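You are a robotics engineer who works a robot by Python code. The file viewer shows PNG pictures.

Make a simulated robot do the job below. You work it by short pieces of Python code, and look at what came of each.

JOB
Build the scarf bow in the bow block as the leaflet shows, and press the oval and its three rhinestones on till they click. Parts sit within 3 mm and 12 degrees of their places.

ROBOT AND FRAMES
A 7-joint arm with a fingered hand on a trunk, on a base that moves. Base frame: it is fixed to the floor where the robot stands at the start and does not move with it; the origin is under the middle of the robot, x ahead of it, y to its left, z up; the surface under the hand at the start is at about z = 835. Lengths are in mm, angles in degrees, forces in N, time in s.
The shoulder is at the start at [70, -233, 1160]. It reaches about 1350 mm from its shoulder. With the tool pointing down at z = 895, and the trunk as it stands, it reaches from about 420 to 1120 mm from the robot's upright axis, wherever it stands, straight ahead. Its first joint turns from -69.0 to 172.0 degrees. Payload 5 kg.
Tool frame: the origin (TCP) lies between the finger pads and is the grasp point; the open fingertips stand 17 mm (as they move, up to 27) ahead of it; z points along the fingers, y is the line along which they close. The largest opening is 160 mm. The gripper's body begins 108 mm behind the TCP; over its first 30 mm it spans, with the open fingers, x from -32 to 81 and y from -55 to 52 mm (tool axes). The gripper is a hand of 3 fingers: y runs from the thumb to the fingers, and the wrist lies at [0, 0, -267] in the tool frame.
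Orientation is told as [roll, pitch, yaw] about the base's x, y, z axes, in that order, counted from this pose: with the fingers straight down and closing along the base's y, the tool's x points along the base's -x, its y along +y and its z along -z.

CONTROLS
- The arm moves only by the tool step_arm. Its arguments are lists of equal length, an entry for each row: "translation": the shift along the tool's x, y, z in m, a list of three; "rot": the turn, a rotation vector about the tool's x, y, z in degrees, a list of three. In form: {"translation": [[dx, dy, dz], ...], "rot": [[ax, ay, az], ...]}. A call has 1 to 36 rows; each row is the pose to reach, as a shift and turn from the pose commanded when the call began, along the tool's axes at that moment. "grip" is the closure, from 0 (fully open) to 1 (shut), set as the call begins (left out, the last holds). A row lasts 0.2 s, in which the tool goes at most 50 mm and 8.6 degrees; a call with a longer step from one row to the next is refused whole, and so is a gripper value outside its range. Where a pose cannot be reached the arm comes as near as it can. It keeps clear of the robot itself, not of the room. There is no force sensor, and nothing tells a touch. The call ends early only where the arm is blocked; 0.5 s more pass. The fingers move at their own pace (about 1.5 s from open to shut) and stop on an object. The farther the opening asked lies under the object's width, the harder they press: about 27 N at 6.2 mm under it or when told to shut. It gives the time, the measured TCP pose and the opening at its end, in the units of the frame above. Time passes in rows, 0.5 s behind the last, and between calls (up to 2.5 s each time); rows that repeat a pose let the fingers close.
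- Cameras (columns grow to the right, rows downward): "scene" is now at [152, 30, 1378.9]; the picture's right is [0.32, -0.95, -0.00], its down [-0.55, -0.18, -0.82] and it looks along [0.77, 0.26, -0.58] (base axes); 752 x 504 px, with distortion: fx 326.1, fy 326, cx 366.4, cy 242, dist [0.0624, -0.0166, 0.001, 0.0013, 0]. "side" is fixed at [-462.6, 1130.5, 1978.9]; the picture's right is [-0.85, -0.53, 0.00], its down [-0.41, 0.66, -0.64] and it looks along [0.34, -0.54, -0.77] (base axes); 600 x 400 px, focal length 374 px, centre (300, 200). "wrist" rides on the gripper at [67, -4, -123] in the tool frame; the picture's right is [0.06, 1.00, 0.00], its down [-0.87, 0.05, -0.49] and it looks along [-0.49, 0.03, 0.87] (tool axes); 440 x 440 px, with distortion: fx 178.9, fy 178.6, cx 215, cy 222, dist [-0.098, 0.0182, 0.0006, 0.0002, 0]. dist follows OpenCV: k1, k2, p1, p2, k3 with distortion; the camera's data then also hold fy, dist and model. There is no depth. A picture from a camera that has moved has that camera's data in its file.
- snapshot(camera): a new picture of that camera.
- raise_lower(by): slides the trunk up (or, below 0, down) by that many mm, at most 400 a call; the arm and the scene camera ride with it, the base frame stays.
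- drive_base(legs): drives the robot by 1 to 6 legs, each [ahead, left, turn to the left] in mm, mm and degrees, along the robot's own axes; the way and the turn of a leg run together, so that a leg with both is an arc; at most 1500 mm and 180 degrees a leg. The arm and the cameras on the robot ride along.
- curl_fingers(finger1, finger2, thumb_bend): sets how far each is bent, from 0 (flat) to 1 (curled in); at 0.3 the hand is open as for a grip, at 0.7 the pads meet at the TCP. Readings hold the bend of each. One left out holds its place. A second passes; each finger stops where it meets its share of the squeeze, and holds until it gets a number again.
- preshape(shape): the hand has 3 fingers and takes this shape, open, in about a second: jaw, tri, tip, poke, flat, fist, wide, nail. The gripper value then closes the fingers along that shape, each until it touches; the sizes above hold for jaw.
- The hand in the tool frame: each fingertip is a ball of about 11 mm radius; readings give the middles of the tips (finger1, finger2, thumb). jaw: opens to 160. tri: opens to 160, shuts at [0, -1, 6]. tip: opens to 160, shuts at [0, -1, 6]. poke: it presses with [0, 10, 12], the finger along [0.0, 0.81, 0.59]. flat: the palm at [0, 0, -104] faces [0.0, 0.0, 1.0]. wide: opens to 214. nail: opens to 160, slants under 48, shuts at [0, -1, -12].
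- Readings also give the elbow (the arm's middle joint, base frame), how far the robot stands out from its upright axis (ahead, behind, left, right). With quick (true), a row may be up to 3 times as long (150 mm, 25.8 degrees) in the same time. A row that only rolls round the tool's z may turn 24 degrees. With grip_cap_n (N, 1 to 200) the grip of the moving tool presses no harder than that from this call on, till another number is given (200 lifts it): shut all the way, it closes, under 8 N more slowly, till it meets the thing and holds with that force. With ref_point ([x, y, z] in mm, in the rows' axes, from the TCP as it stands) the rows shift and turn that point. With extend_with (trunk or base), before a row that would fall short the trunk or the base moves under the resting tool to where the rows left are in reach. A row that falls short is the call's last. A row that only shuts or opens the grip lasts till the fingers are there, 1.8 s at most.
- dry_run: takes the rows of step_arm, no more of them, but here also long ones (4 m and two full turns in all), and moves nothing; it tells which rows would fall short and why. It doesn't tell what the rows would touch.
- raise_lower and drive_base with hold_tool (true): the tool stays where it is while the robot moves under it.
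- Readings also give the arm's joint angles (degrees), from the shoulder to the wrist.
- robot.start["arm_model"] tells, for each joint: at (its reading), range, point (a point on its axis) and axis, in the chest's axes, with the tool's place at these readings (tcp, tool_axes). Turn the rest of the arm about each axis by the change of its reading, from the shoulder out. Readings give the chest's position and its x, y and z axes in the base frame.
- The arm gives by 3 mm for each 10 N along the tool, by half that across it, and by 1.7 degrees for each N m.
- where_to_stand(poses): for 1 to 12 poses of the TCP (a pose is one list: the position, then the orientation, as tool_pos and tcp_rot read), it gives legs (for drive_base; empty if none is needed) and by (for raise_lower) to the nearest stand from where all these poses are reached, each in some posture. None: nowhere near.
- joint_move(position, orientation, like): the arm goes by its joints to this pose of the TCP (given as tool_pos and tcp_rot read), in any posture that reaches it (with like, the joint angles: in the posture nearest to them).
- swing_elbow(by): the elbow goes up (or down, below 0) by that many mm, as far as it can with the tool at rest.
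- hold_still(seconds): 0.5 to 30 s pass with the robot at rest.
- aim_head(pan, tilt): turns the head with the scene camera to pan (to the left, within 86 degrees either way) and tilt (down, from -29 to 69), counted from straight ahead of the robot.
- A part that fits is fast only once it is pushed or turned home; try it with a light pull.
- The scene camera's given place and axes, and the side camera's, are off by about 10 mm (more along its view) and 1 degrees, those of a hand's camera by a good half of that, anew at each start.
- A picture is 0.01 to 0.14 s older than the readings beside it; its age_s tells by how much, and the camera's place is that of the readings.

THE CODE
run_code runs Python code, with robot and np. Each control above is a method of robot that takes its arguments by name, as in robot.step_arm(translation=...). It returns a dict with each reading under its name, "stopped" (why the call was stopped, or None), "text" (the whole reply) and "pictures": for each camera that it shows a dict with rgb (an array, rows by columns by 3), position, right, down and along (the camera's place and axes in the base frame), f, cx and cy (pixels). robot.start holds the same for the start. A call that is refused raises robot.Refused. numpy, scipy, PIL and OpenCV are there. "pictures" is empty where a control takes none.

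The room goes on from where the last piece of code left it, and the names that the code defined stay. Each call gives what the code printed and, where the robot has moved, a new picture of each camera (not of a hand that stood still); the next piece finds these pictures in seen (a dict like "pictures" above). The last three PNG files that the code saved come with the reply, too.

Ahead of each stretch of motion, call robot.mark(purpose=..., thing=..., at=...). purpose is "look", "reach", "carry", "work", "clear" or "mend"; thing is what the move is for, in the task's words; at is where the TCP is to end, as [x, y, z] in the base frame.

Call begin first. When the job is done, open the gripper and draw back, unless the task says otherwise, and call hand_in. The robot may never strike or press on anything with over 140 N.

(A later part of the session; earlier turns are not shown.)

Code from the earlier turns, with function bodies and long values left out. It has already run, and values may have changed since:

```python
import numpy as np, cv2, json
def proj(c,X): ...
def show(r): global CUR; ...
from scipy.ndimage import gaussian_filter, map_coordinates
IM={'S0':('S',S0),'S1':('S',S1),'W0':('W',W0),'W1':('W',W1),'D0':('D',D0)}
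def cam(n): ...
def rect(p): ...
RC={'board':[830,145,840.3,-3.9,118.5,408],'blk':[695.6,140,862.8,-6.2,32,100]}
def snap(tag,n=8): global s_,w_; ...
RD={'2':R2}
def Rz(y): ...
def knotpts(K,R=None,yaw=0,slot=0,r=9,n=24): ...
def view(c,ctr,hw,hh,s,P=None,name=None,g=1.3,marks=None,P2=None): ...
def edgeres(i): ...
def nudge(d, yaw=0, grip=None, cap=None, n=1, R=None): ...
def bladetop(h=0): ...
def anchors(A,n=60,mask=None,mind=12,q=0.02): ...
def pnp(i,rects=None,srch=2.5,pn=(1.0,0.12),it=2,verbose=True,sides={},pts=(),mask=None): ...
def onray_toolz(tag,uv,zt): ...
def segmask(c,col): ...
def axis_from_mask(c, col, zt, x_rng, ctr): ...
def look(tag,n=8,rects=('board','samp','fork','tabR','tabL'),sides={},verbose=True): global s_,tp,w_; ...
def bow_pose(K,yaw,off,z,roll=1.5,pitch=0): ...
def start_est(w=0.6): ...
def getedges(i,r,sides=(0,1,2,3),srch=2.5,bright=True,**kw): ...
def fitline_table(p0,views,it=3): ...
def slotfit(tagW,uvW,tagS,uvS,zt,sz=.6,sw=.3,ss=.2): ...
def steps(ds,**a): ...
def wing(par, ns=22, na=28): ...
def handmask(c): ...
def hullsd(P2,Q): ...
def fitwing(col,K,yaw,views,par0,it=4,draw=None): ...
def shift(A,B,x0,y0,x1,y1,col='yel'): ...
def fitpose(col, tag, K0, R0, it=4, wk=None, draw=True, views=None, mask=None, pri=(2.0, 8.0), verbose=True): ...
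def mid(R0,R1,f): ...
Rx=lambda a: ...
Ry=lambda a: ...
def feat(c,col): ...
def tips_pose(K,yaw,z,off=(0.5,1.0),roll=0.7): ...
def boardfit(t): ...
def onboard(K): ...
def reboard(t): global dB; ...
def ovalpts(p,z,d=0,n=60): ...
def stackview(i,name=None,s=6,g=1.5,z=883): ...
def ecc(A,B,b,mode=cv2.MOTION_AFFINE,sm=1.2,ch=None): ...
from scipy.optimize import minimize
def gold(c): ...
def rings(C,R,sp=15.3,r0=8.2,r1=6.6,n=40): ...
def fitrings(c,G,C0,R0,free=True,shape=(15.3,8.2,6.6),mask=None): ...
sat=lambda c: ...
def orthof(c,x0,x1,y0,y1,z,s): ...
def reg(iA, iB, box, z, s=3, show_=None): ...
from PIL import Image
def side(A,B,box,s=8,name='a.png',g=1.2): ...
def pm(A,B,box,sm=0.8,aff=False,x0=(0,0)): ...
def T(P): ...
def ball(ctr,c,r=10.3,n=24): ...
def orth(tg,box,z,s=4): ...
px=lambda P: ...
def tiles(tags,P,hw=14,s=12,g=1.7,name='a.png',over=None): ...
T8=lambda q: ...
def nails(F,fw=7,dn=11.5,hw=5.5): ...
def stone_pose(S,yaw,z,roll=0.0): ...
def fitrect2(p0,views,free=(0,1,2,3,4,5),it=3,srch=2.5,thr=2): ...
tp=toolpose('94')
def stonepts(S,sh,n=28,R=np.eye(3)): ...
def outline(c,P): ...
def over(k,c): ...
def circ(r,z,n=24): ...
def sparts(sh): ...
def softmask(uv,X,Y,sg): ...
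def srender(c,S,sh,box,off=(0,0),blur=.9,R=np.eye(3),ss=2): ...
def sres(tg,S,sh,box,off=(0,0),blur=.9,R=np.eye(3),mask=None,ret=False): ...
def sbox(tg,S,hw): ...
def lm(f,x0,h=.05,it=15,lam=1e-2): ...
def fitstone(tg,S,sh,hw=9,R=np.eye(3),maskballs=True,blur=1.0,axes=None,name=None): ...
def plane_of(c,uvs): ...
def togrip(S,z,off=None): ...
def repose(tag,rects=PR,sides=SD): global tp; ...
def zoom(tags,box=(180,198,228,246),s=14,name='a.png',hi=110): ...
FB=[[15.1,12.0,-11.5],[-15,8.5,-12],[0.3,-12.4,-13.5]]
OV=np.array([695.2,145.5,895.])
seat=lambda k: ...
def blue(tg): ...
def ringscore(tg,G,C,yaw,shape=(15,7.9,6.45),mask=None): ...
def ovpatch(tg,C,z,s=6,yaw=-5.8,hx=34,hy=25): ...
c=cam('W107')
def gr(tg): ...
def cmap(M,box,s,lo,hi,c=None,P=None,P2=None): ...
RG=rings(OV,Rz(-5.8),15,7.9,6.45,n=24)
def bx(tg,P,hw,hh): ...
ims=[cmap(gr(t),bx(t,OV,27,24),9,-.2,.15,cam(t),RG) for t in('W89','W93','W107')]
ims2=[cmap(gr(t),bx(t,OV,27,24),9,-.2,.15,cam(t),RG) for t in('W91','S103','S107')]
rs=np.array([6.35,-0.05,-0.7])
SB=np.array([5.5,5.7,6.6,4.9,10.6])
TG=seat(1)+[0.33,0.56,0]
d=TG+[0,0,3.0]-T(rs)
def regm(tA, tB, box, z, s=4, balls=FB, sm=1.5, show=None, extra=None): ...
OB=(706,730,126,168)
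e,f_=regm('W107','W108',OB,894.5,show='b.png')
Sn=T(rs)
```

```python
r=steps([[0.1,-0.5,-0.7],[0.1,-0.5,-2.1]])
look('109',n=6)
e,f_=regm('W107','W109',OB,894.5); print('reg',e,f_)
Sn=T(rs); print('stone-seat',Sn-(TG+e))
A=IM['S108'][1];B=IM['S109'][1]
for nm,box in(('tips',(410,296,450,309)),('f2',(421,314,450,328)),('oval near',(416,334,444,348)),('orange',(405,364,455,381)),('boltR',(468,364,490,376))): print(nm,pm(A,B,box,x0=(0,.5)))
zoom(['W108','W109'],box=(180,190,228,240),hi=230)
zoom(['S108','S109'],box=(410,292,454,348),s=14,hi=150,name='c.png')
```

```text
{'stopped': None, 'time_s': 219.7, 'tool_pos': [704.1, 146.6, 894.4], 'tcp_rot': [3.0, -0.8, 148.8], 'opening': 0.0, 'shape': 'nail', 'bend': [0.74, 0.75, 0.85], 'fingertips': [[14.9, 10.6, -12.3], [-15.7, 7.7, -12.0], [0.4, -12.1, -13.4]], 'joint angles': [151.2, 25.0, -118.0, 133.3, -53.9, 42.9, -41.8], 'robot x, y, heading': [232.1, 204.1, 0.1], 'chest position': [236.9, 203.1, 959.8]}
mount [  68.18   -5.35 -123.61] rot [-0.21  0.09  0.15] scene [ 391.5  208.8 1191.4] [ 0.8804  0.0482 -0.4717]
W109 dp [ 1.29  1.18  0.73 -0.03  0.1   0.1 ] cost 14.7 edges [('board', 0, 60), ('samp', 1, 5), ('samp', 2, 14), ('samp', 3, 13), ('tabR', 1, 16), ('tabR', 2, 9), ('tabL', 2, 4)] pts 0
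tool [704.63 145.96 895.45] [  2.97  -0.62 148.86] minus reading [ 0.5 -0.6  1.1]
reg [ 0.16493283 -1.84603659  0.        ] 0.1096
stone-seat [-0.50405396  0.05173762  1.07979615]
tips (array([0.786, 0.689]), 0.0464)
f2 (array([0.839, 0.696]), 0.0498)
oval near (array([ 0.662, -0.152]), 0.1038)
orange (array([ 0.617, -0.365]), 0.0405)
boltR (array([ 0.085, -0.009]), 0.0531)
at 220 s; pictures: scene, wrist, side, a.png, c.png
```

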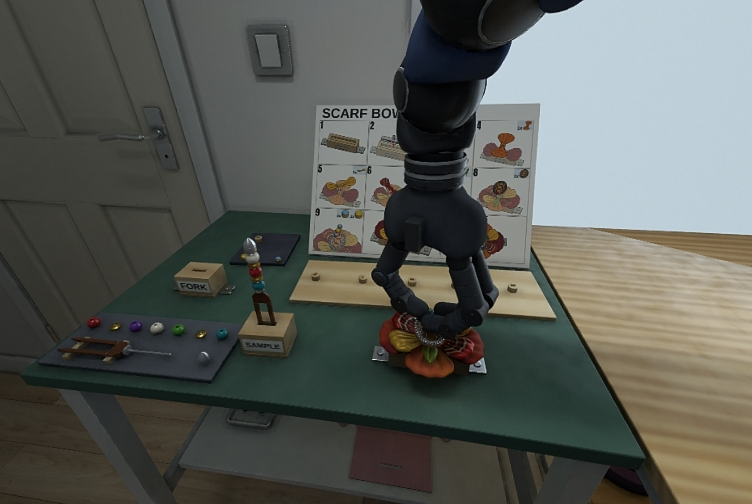

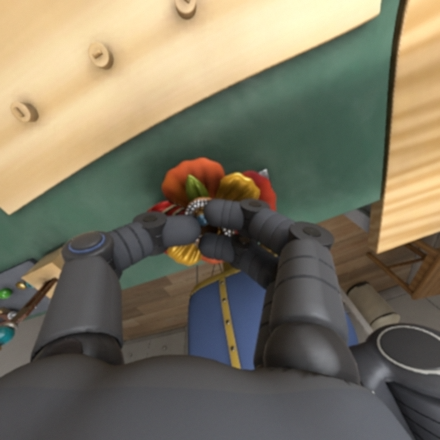

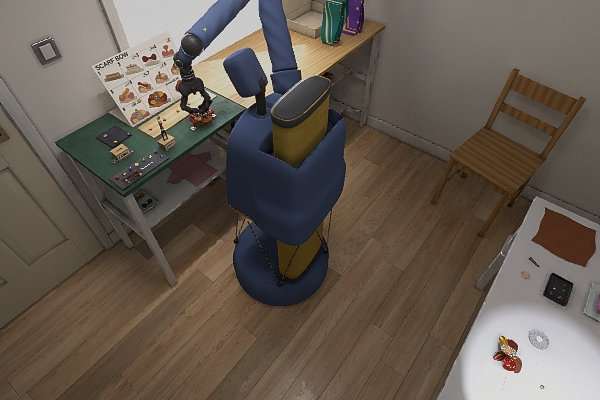

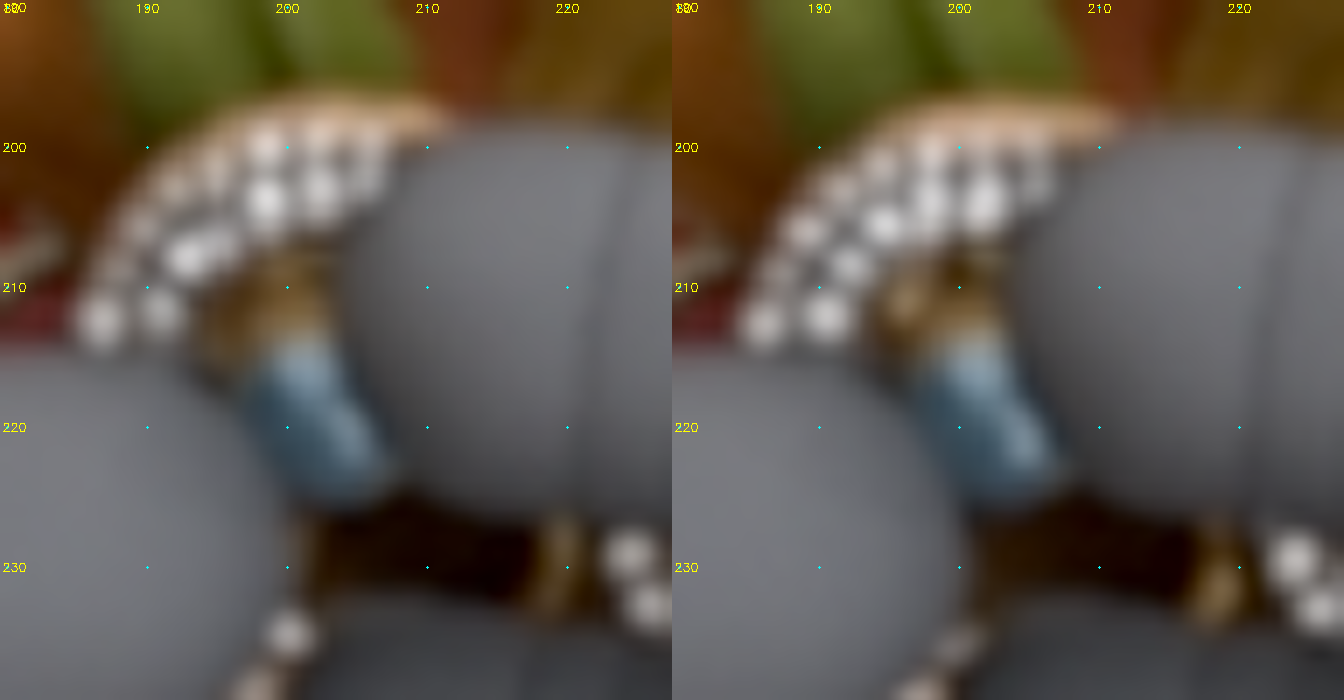

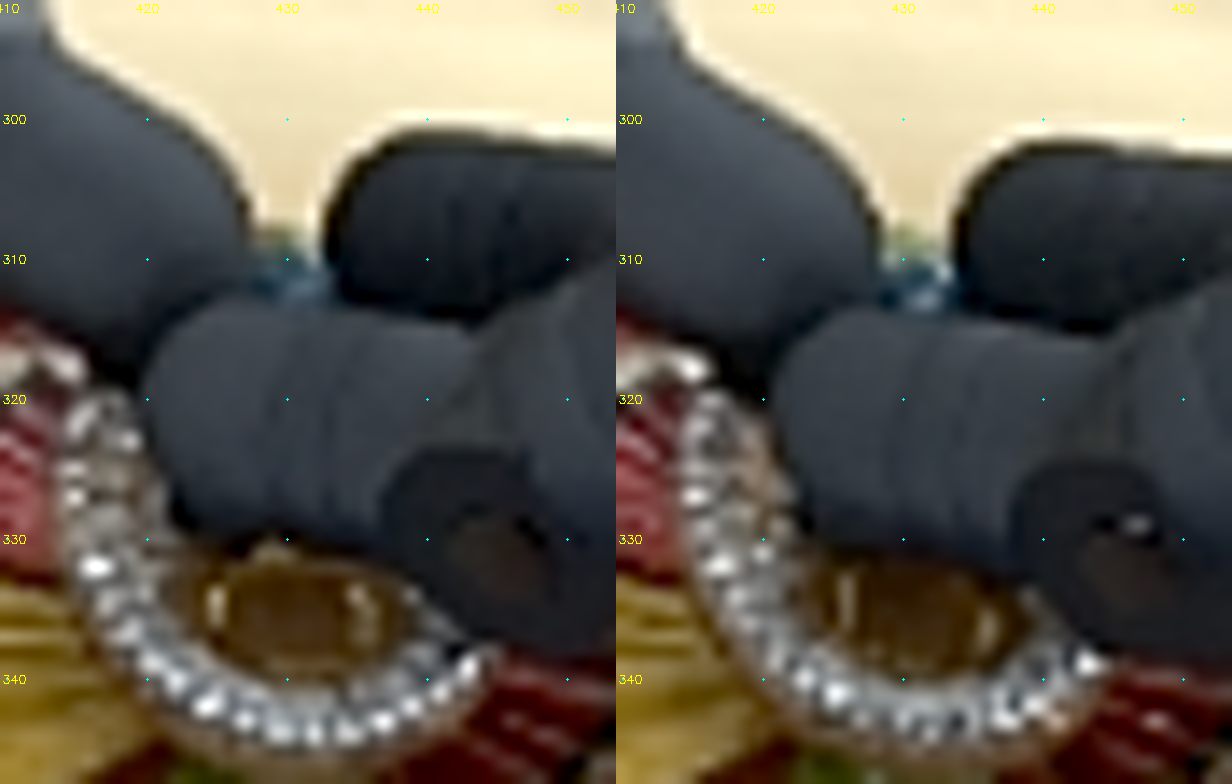

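```python
robot.mark(purpose='clear',thing='blue rhinestone',at=[704,147,912])
r=steps([[0,0,0.5]],grip=0.935)
look('110',n=6)
e,f_=regm('W107','W110',OB,894.5); print('reg',e,f_)
c=cam('W110'); Sx=TG+e-[0,0,1.0]
view(c,Sx+[0,0,5],28,28,17,name='a.png',g=1.4,P=rings(OV+[0.33,0.56,0]+e,Rz(-5.8),15,7.9,6.45,n=16),P2=outline(c,Sx+sparts(SB)[2]))
zoom(['S109','S110'],box=(410,292,454,348),s=14,hi=150,name='c.png')
```

```text
{'stopped': None, 'time_s': 221.0, 'tool_pos': [705.3, 148.2, 894.0], 'tcp_rot': [3.0, -0.8, 148.8], 'opening': 9.9, 'shape': 'nail', 'bend': [0.72, 0.73, 0.58], 'fingertips': [[15.0, 16.4, -12.3], [-14.5, 15.2, -11.8], [0.1, -18.7, -12.6]], 'joint angles': [151.3, 25.0, -117.9, 133.4, -53.9, 43.1, -41.8], 'robot x, y, heading': [232.1, 204.1, 0.1], 'chest position': [236.9, 203.1, 959.8]}
mount [  66.95   -3.04 -124.78] rot [-0.21  0.09  0.07] scene [ 391.5  208.7 1191.4] [ 0.8804  0.0482 -0.4717]
W110 dp [0.75 1.92 0.23 0.05 0.25 0.14] cost 32.7 edges [('board', 0, 60), ('samp', 2, 14), ('samp', 3, 13), ('tabR', 1, 16), ('tabR', 2, 9), ('tabL', 3, 4)] pts 0
tool [703.51 146.54 897.06] [  3.16  -0.54 148.84] minus reading [-1.8 -1.7  3.1]
reg [-0.38218032 -0.61791241  0.        ] 0.1332
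a.png origin 173 187 scale 17
at 221 s; pictures: scene, wrist, side, a.png, c.png
```

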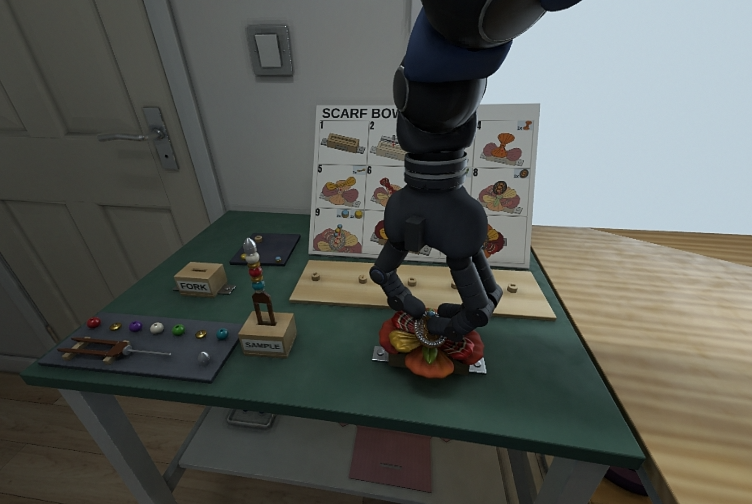

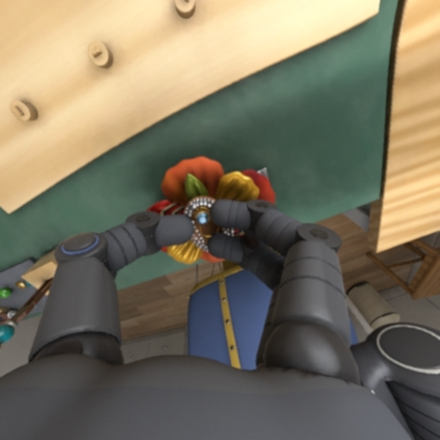

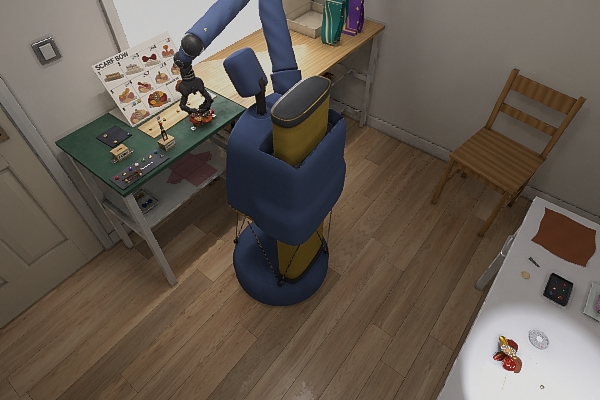

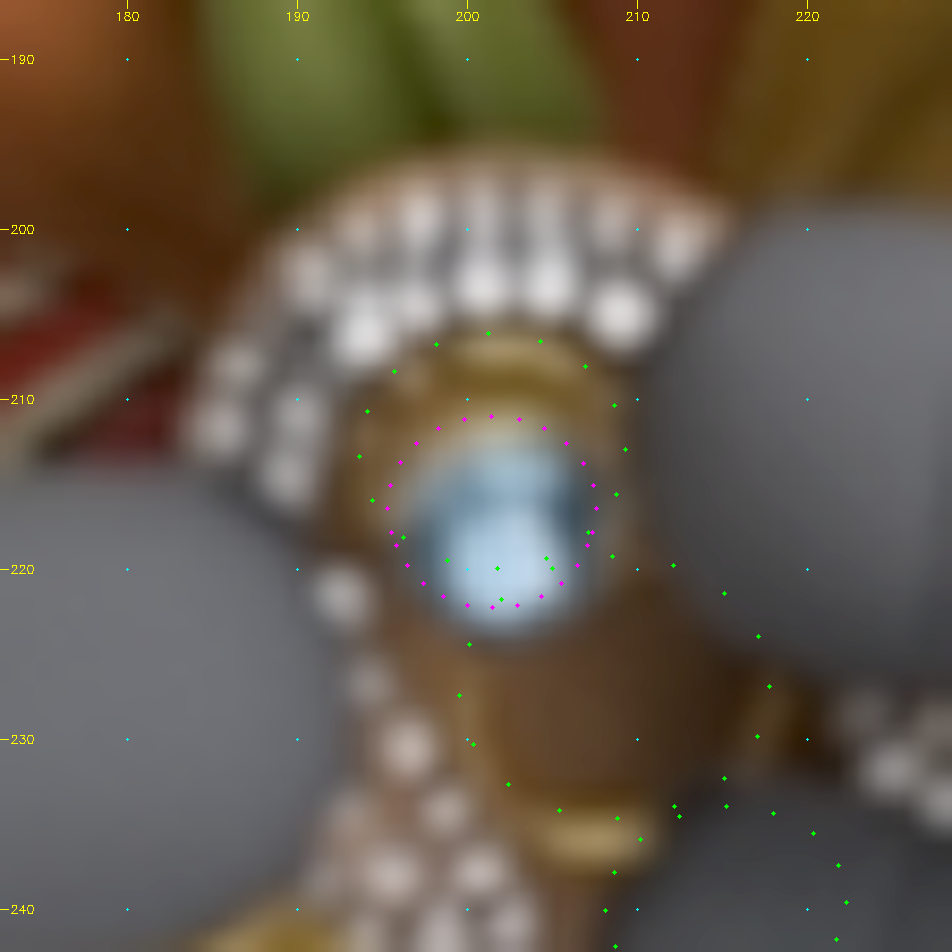

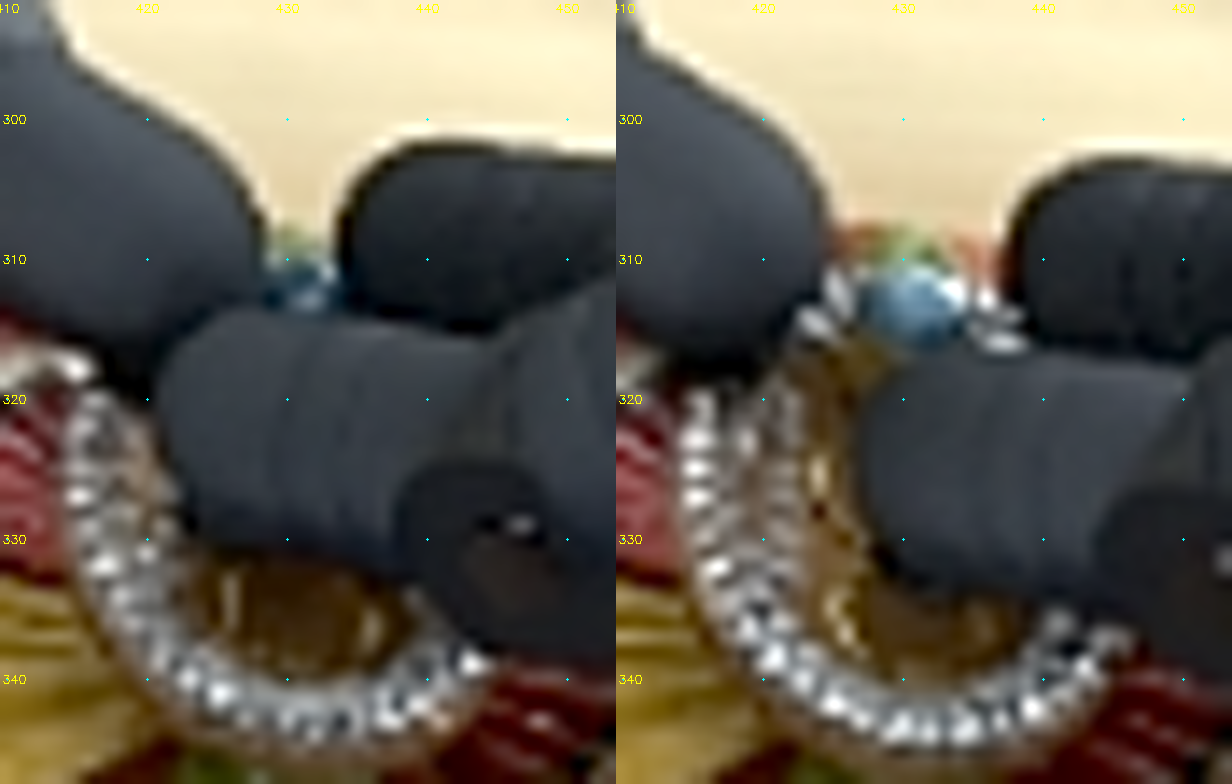

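```python
robot.mark(purpose='reach',thing='blue rhinestone',at=[708,138.5,901.5])
dl=tp[1]@[6.1,7.1,0]+[1.0,0,0]; dl[2]=0
r=steps([[0,0,3],[0,0,8.5],dl*.15+[0,0,12.5]])
snap('111',4); repose('111',('board','samp','fork','tabR','tabL'),{})
r=steps([dl*.35+[0,0,0.3],dl*.7+[0,0,-0.3],dl*.85+[0,0,-1.8]],grip=1.0,grip_cap_n=30)
look('112',n=2)
zoom(['W111','W112'],box=(170,180,235,250),s=11,hi=230)
zoom(['S111','S112'],box=(405,285,460,348),s=12,hi=150,name='c.png')
print('thumb',T(CUR['fingertips'][2])-seat(1))
```

```text
{'stopped': None, 'time_s': 222.0, 'tool_pos': [705.3, 145.5, 906.6], 'tcp_rot': [3.0, -0.8, 148.8], 'opening': 10.6, 'shape': 'nail', 'bend': [0.72, 0.72, 0.58], 'fingertips': [[15.0, 16.4, -12.3], [-15.7, 15.7, -11.6], [0.1, -18.7, -12.6]], 'joint angles': [151.4, 25.7, -116.7, 132.7, -55.6, 44.4, -42.7], 'robot x, y, heading': [232.1, 204.1, 0.1], 'chest position': [237.0, 202.8, 959.9]}
mount [  66.14   -5.37 -124.49] rot [-0.11  0.16  0.16] scene [ 391.6  208.4 1191.5] [ 0.8804  0.0483 -0.4718]
tool [704.16 144.71 907.83] [  2.79  -0.63 148.86] minus reading [-1.1 -0.8  1.2]
{'stopped': None, 'time_s': 223.2, 'tool_pos': [709.1, 138.7, 904.1], 'tcp_rot': [3.0, -0.8, 148.8], 'opening': 0.0, 'shape': 'nail', 'bend': [0.77, 0.77, 0.85], 'fingertips': [[15.2, 3.8, -14.1], [-15.4, 4.0, -13.3], [0.3, -6.5, -14.7]], 'joint angles': [151.4, 26.3, -117.3, 132.8, -56.1, 44.1, -43.8], 'robot x, y, heading': [232.1, 204.1, 0.1], 'chest position': [236.9, 203.0, 959.9]}
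mount [  65.02   -3.18 -124.16] rot [-0.22  0.08  0.16] scene [ 391.5  208.7 1191.5] [ 0.8804  0.0482 -0.4717]
W112 dp [ 0.92  0.09 -0.35 -0.1   0.02  0.06] cost 56.0 edges [('board', 0, 60), ('board', 1, 9), ('board', 3, 7), ('samp', 1, 6), ('samp', 2, 13), ('samp', 3, 13), ('tabR', 0, 4), ('tabR', 1, 15), ('tabR', 2, 10), ('tabL', 0, 9)] pts 0
tool [707.3  137.73 906.26] [  2.89  -0.68 148.86] minus reading [-1.8 -1.   2.2]
thumb [ 1.322803   -0.30322065 25.61286147]
at 226 s; pictures: scene, wrist, side, a.png, c.png
```

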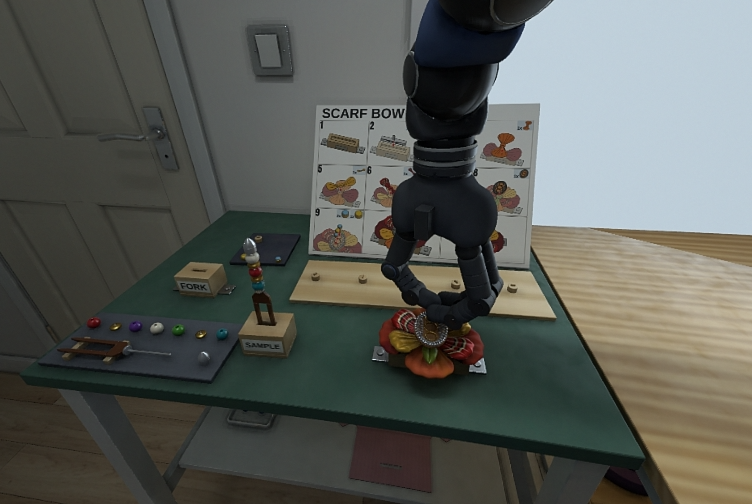

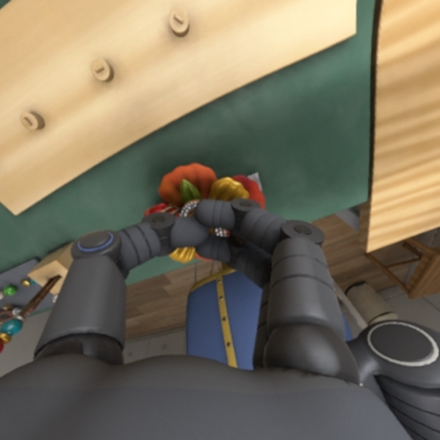

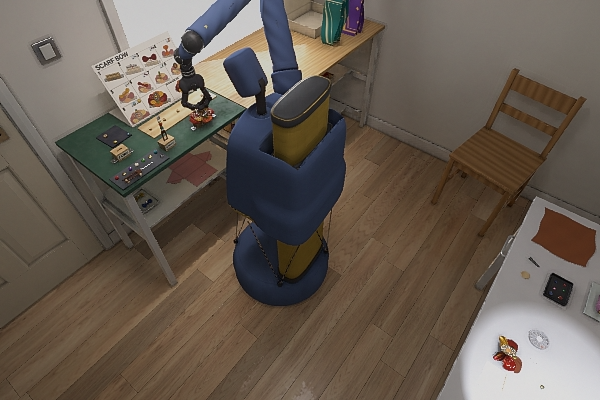

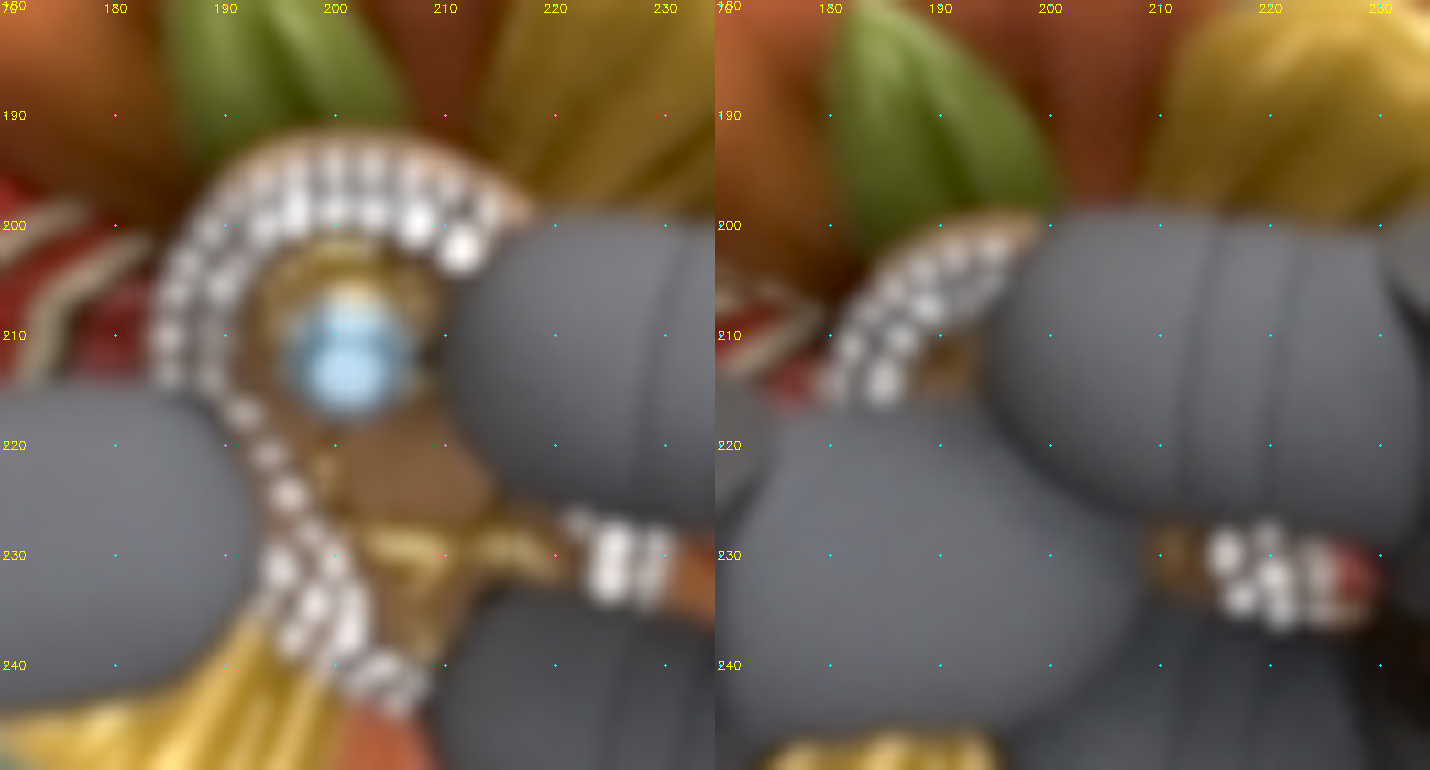

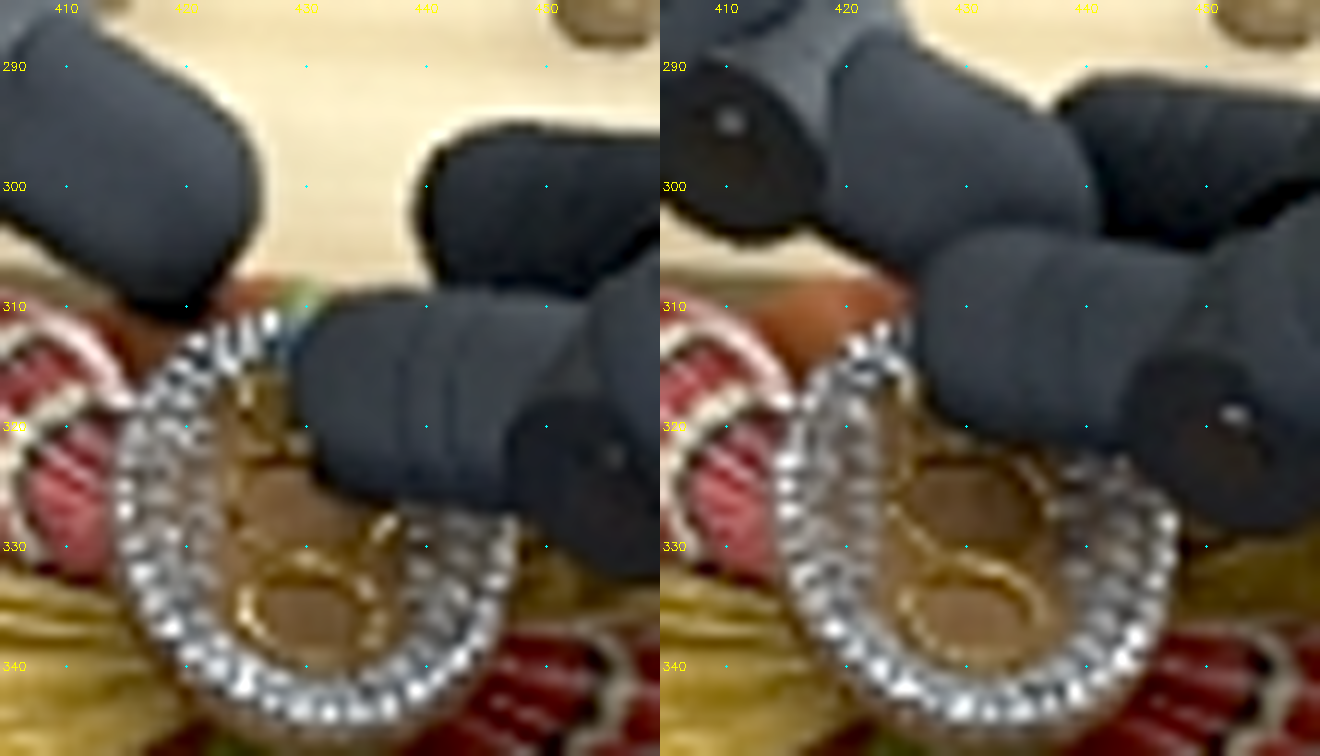

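```python
robot.mark(purpose='work',thing='blue rhinestone',at=[709,139.5,898])
z0=tp[0].copy()
r=steps([[0.1,0.5,-2],[0.1,0.7,-4.5],[0.1,0.7,-7],[0.1,0.7,-9.5],[0.1,0.7,-12]])
look('113',n=1)
print('moved',tp[0]-z0,'thumb',T(CUR['fingertips'][2])-seat(1))
zoom(['W112','W113'],box=(160,170,245,260),s=8,hi=230)
zoom(['S112','S113'],box=(385,285,475,385),s=8,hi=150,name='c.png')
```

```text
{'stopped': None, 'time_s': 228.0, 'tool_pos': [707.4, 139.1, 894.3], 'tcp_rot': [2.9, -0.8, 148.9], 'opening': 0.0, 'shape': 'nail', 'bend': [0.77, 0.77, 0.85], 'fingertips': [[14.7, 4.4, -13.6], [-15.3, 4.1, -13.4], [-0.4, -4.9, -15.1]], 'joint angles': [150.3, 26.3, -117.3, 133.5, -55.8, 42.8, -43.1], 'robot x, y, heading': [232.1, 204.1, 0.1], 'chest position': [236.7, 203.1, 960.0]}
mount [  68.     -4.04 -123.42] rot [-0.13  0.14  0.05] scene [ 391.1  208.7 1191.6] [ 0.8806  0.0482 -0.4714]
W113 dp [ 1.41  1.15  1.23 -0.17  0.05  0.04] cost 26.3 edges [('board', 0, 60), ('board', 1, 6), ('samp', 1, 9), ('samp', 2, 13), ('samp', 3, 13), ('tabR', 1, 16), ('tabR', 2, 9)] pts 0
tool [706.53 137.86 895.05] [  2.82  -0.84 148.86] minus reading [-0.9 -1.2  0.7]
moved [ -0.77707121   0.12827732 -11.21864373] thumb [-0.837623   -1.20419301 14.89024304]
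at 229 s; pictures: scene, wrist, side, a.png, c.png
```

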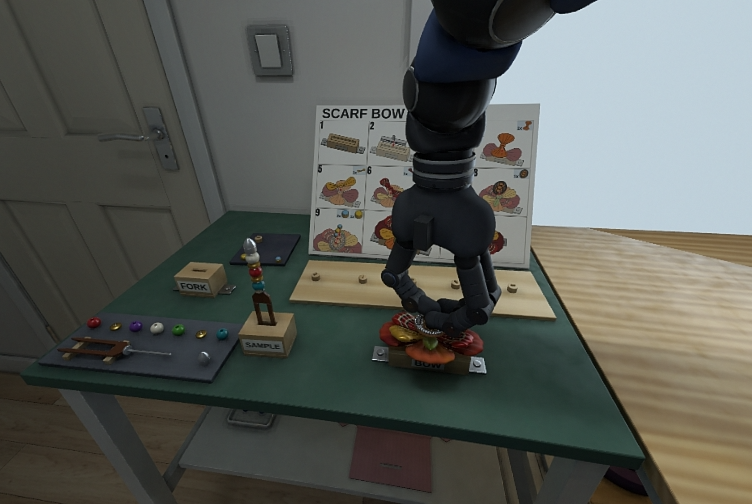

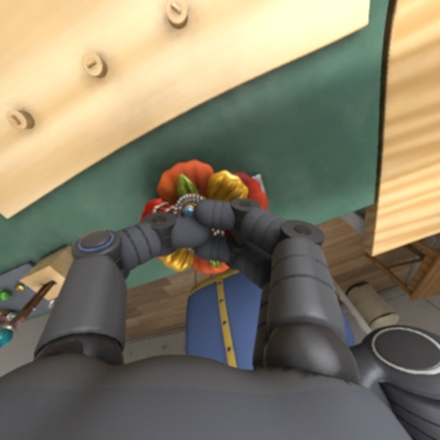

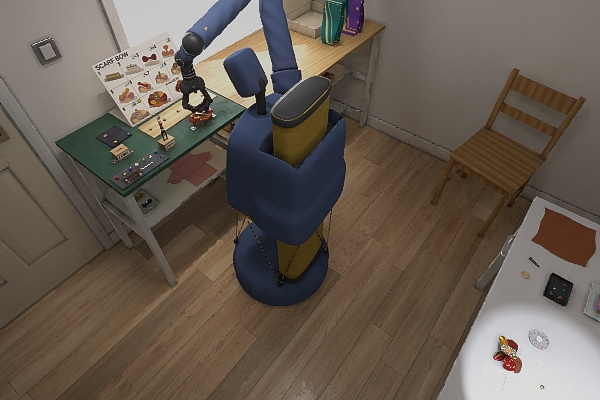

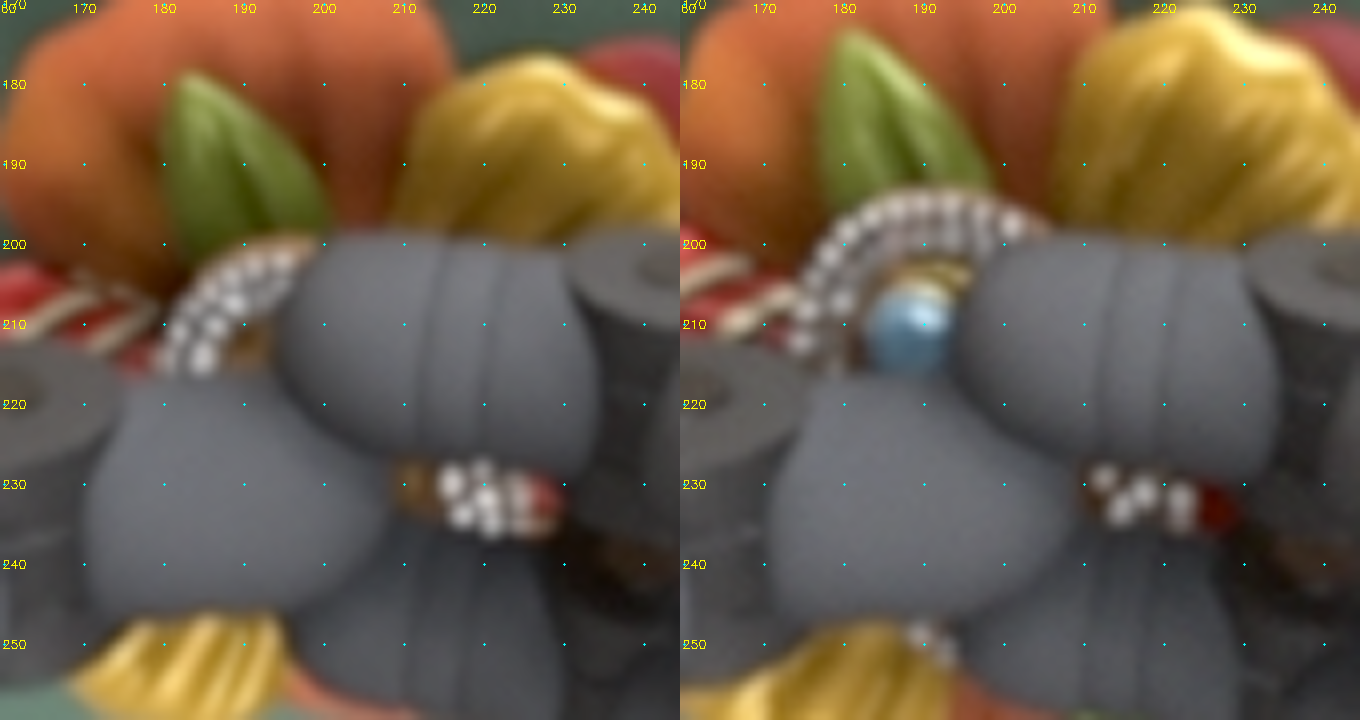

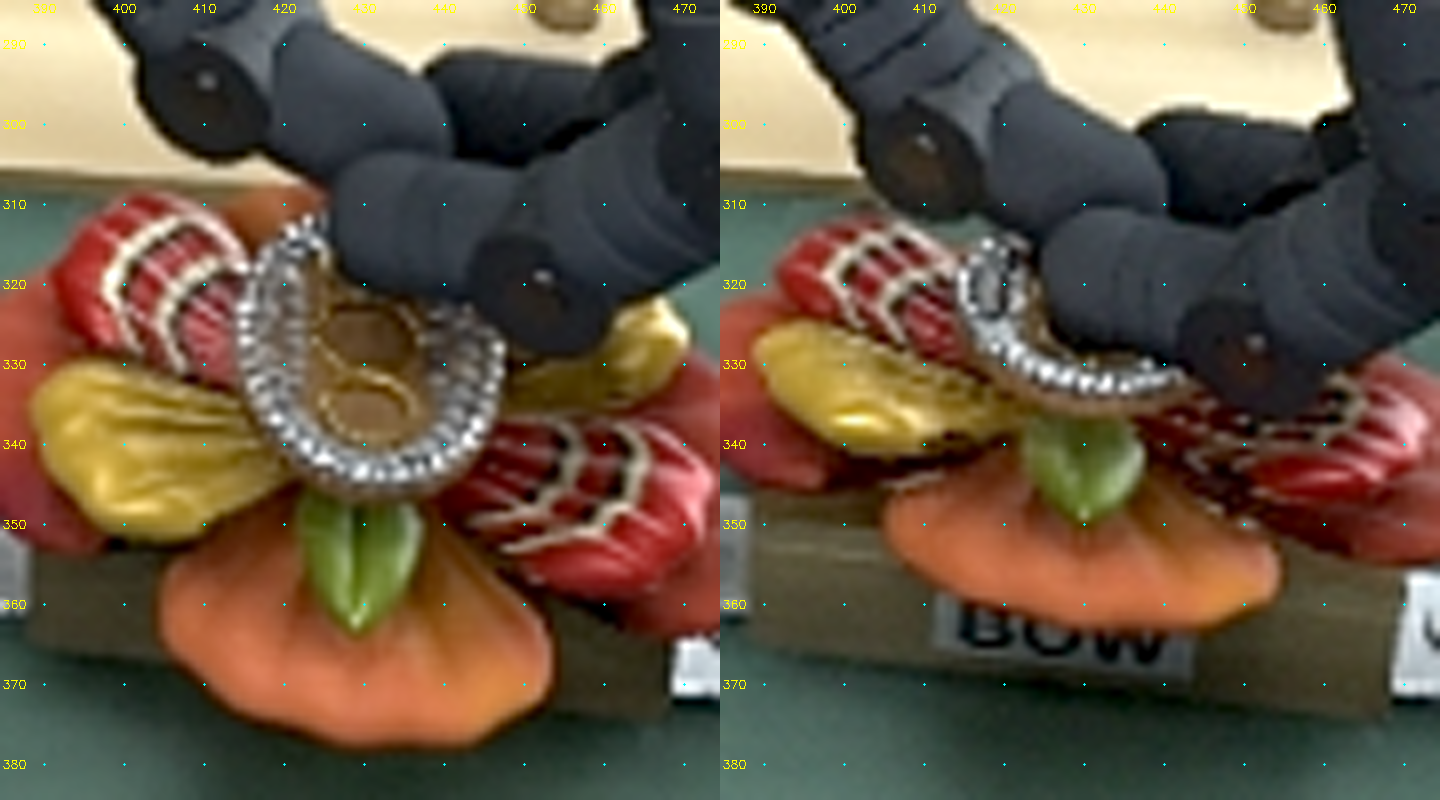

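```python
robot.mark(purpose='mend',thing='scarf bow',at=[708,139,910])
r=steps([[0,0,1.5],[0,0,3.2],[0,0,5],[0,0,7],[0,0,9.5],[0,0,12],[0,0,15]])
look('114',n=1)
zoom(['W112','W114'],box=(160,170,245,260),s=8,hi=230)
zoom(['S112','S114'],box=(385,285,475,385),s=8,hi=150,name='c.png')
```

```text
{'stopped': None, 'time_s': 232.1, 'tool_pos': [707.5, 139.6, 908.6], 'tcp_rot': [3.1, -0.8, 148.9], 'opening': 0.0, 'shape': 'nail', 'bend': [0.77, 0.77, 0.84], 'fingertips': [[15.2, 4.6, -12.7], [-15.2, 4.4, -13.3], [-0.4, -4.9, -15.1]], 'joint angles': [151.4, 26.5, -116.8, 132.6, -56.7, 44.5, -43.9], 'robot x, y, heading': [232.1, 204.1, 0.1], 'chest position': [236.9, 203.0, 959.9]}
mount [  67.01   -4.34 -125.17] rot [-0.14  0.2   0.02] scene [ 391.4  208.6 1191.5] [ 0.8804  0.0483 -0.4717]
W114 dp [ 2.64 -0.47  1.73  0.04 -0.01 -0.06] cost 46.6 edges [('board', 0, 60), ('board', 1, 10), ('board', 3, 9), ('samp', 1, 7), ('samp', 2, 13), ('samp', 3, 11), ('tabR', 1, 15), ('tabR', 2, 8), ('tabL', 0, 11)] pts 0
tool [706.95 137.57 909.62] [  2.86  -0.64 148.87] minus reading [-0.5 -2.   1. ]
at 234 s; pictures: scene, wrist, side, a.png, c.png
```

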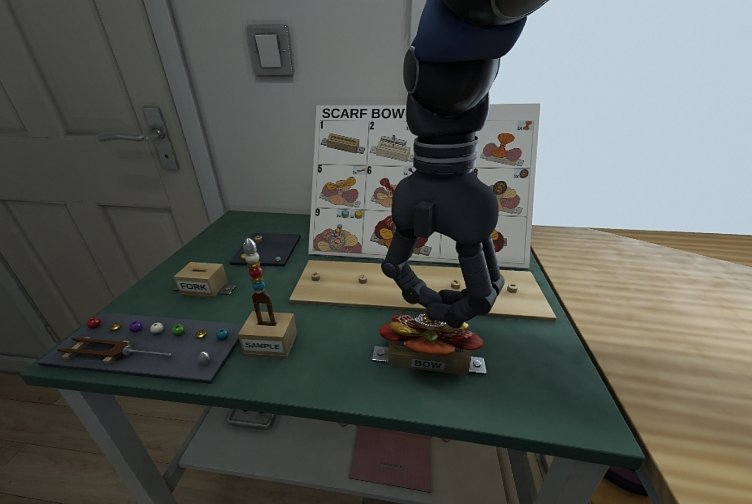

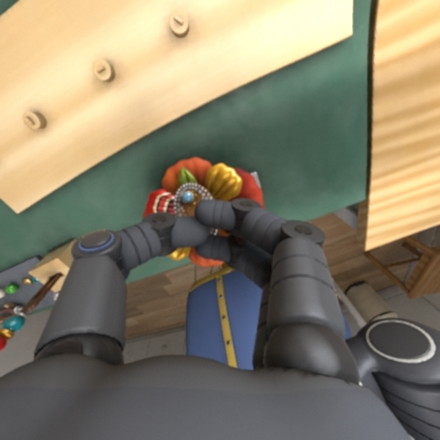

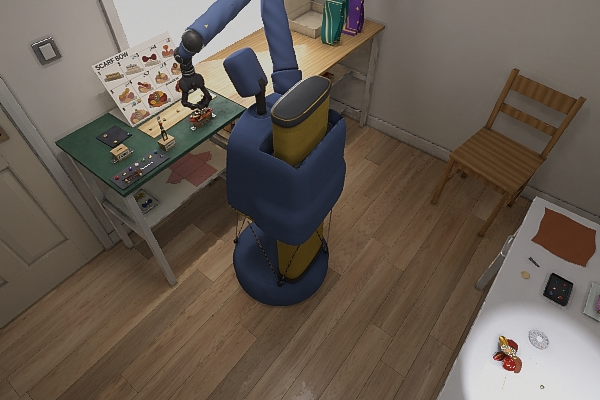

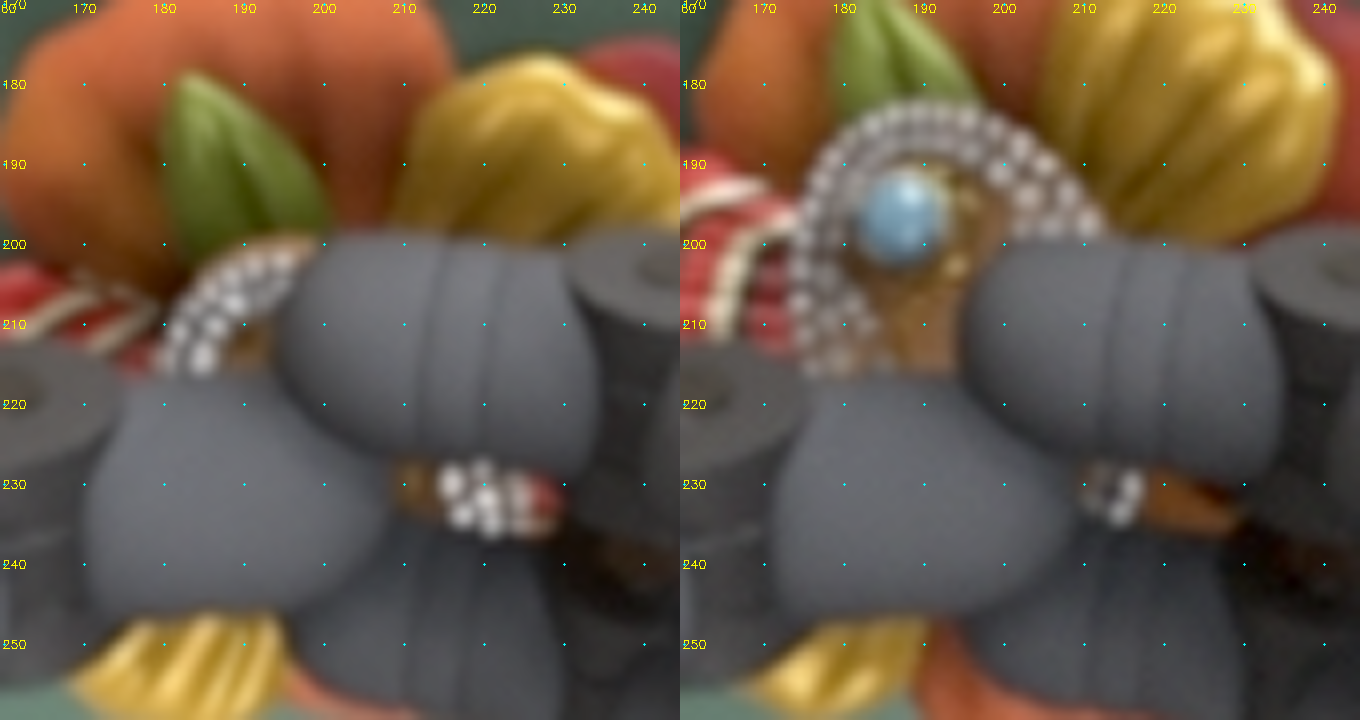

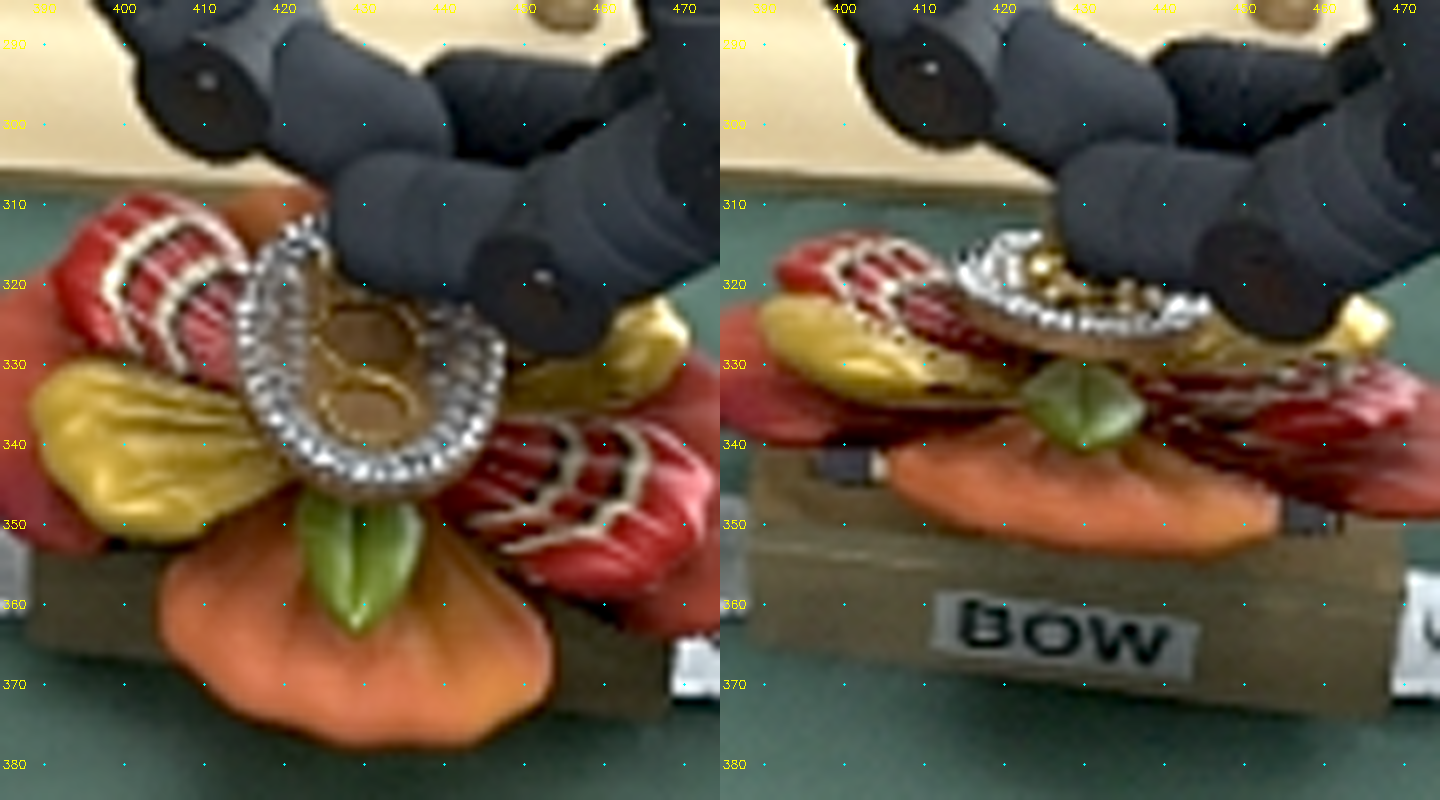

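```python
look('115',n=1,verbose=False)
view(cam('S115'),[700,145,875],62,48,9,name='a.png',g=1.9,P=np.vstack([np.linspace(rect(RC[k])[i],rect(RC[k])[(i+1)%4],14) for i in range(4) for k in('blk','rec')]))
view(cam('W115'),[712,143,885],75,70,7,name='b.png',g=1.4)
print([ (k,np.round(RD[k]['tool_pos']).tolist()) for k in list(RD)[:30]])
sd=robot.snapshot(camera='side')['pictures']['side']['rgb']
Image.fromarray(sd[85:145,170:240]).resize((980,840),Image.BICUBIC).save('c.png')
```

```text
mount [  67.01   -4.34 -125.17] rot [-0.14  0.21  0.02] scene [ 391.5  208.6 1191.5] [ 0.8804  0.0483 -0.4717]
tool [706.95 137.62 909.63] [  2.87  -0.64 148.88] minus reading [-0.5 -2.   1. ]
a.png origin 367 288 scale 9
b.png origin 120 137 scale 7
[('2', [908.0, 403.0, 965.0]), ('3', [960.0, 410.0, 890.0]), ('4', [962.0, 411.0, 861.0]), ('5', [962.0, 411.0, 859.0]), ('6', [950.0, 411.0, 896.0]), ('7', [694.0, 122.0, 890.0]), ('8', [773.0, 206.0, 944.0]), ('9', [976.0, 402.0, 896.0]), ('10', [975.0, 401.0, 870.0]), ('11', [975.0, 400.0, 879.0]), ('12', [701.0, 151.0, 900.0]), ('13', [702.0, 150.0, 892.0]), ('14', [738.0, 170.0, 924.0]), ('15', [845.0, 245.0, 882.0]), ('16', [851.0, 242.0, 863.0]), ('17', [850.0, 244.0, 862.0]), ('18', [849.0, 244.0, 864.0]), ('19', [705.0, 147.0, 903.0]), ('20', [692.0, 146.0, 900.0]), ('21', [692.0, 147.0, 893.0]), ('22', [745.0, 114.0, 919.0]), ('23', [834.0, -4.0, 862.0]), ('24', [832.0, -4.0, 862.0]), ('25', [695.0, 146.0, 904.0]), ('26', [696.0, 149.0, 901.0]), ('27', [695.0, 151.0, 893.0]), ('28', [750.0, 201.0, 923.0]), ('29', [856.0, 327.0, 863.0]), ('30', [854.0, 327.0, 862.0]), ('31', [856.0, 327.0, 865.0])]
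at 238 s; pictures: a.png, b.png, c.png
```

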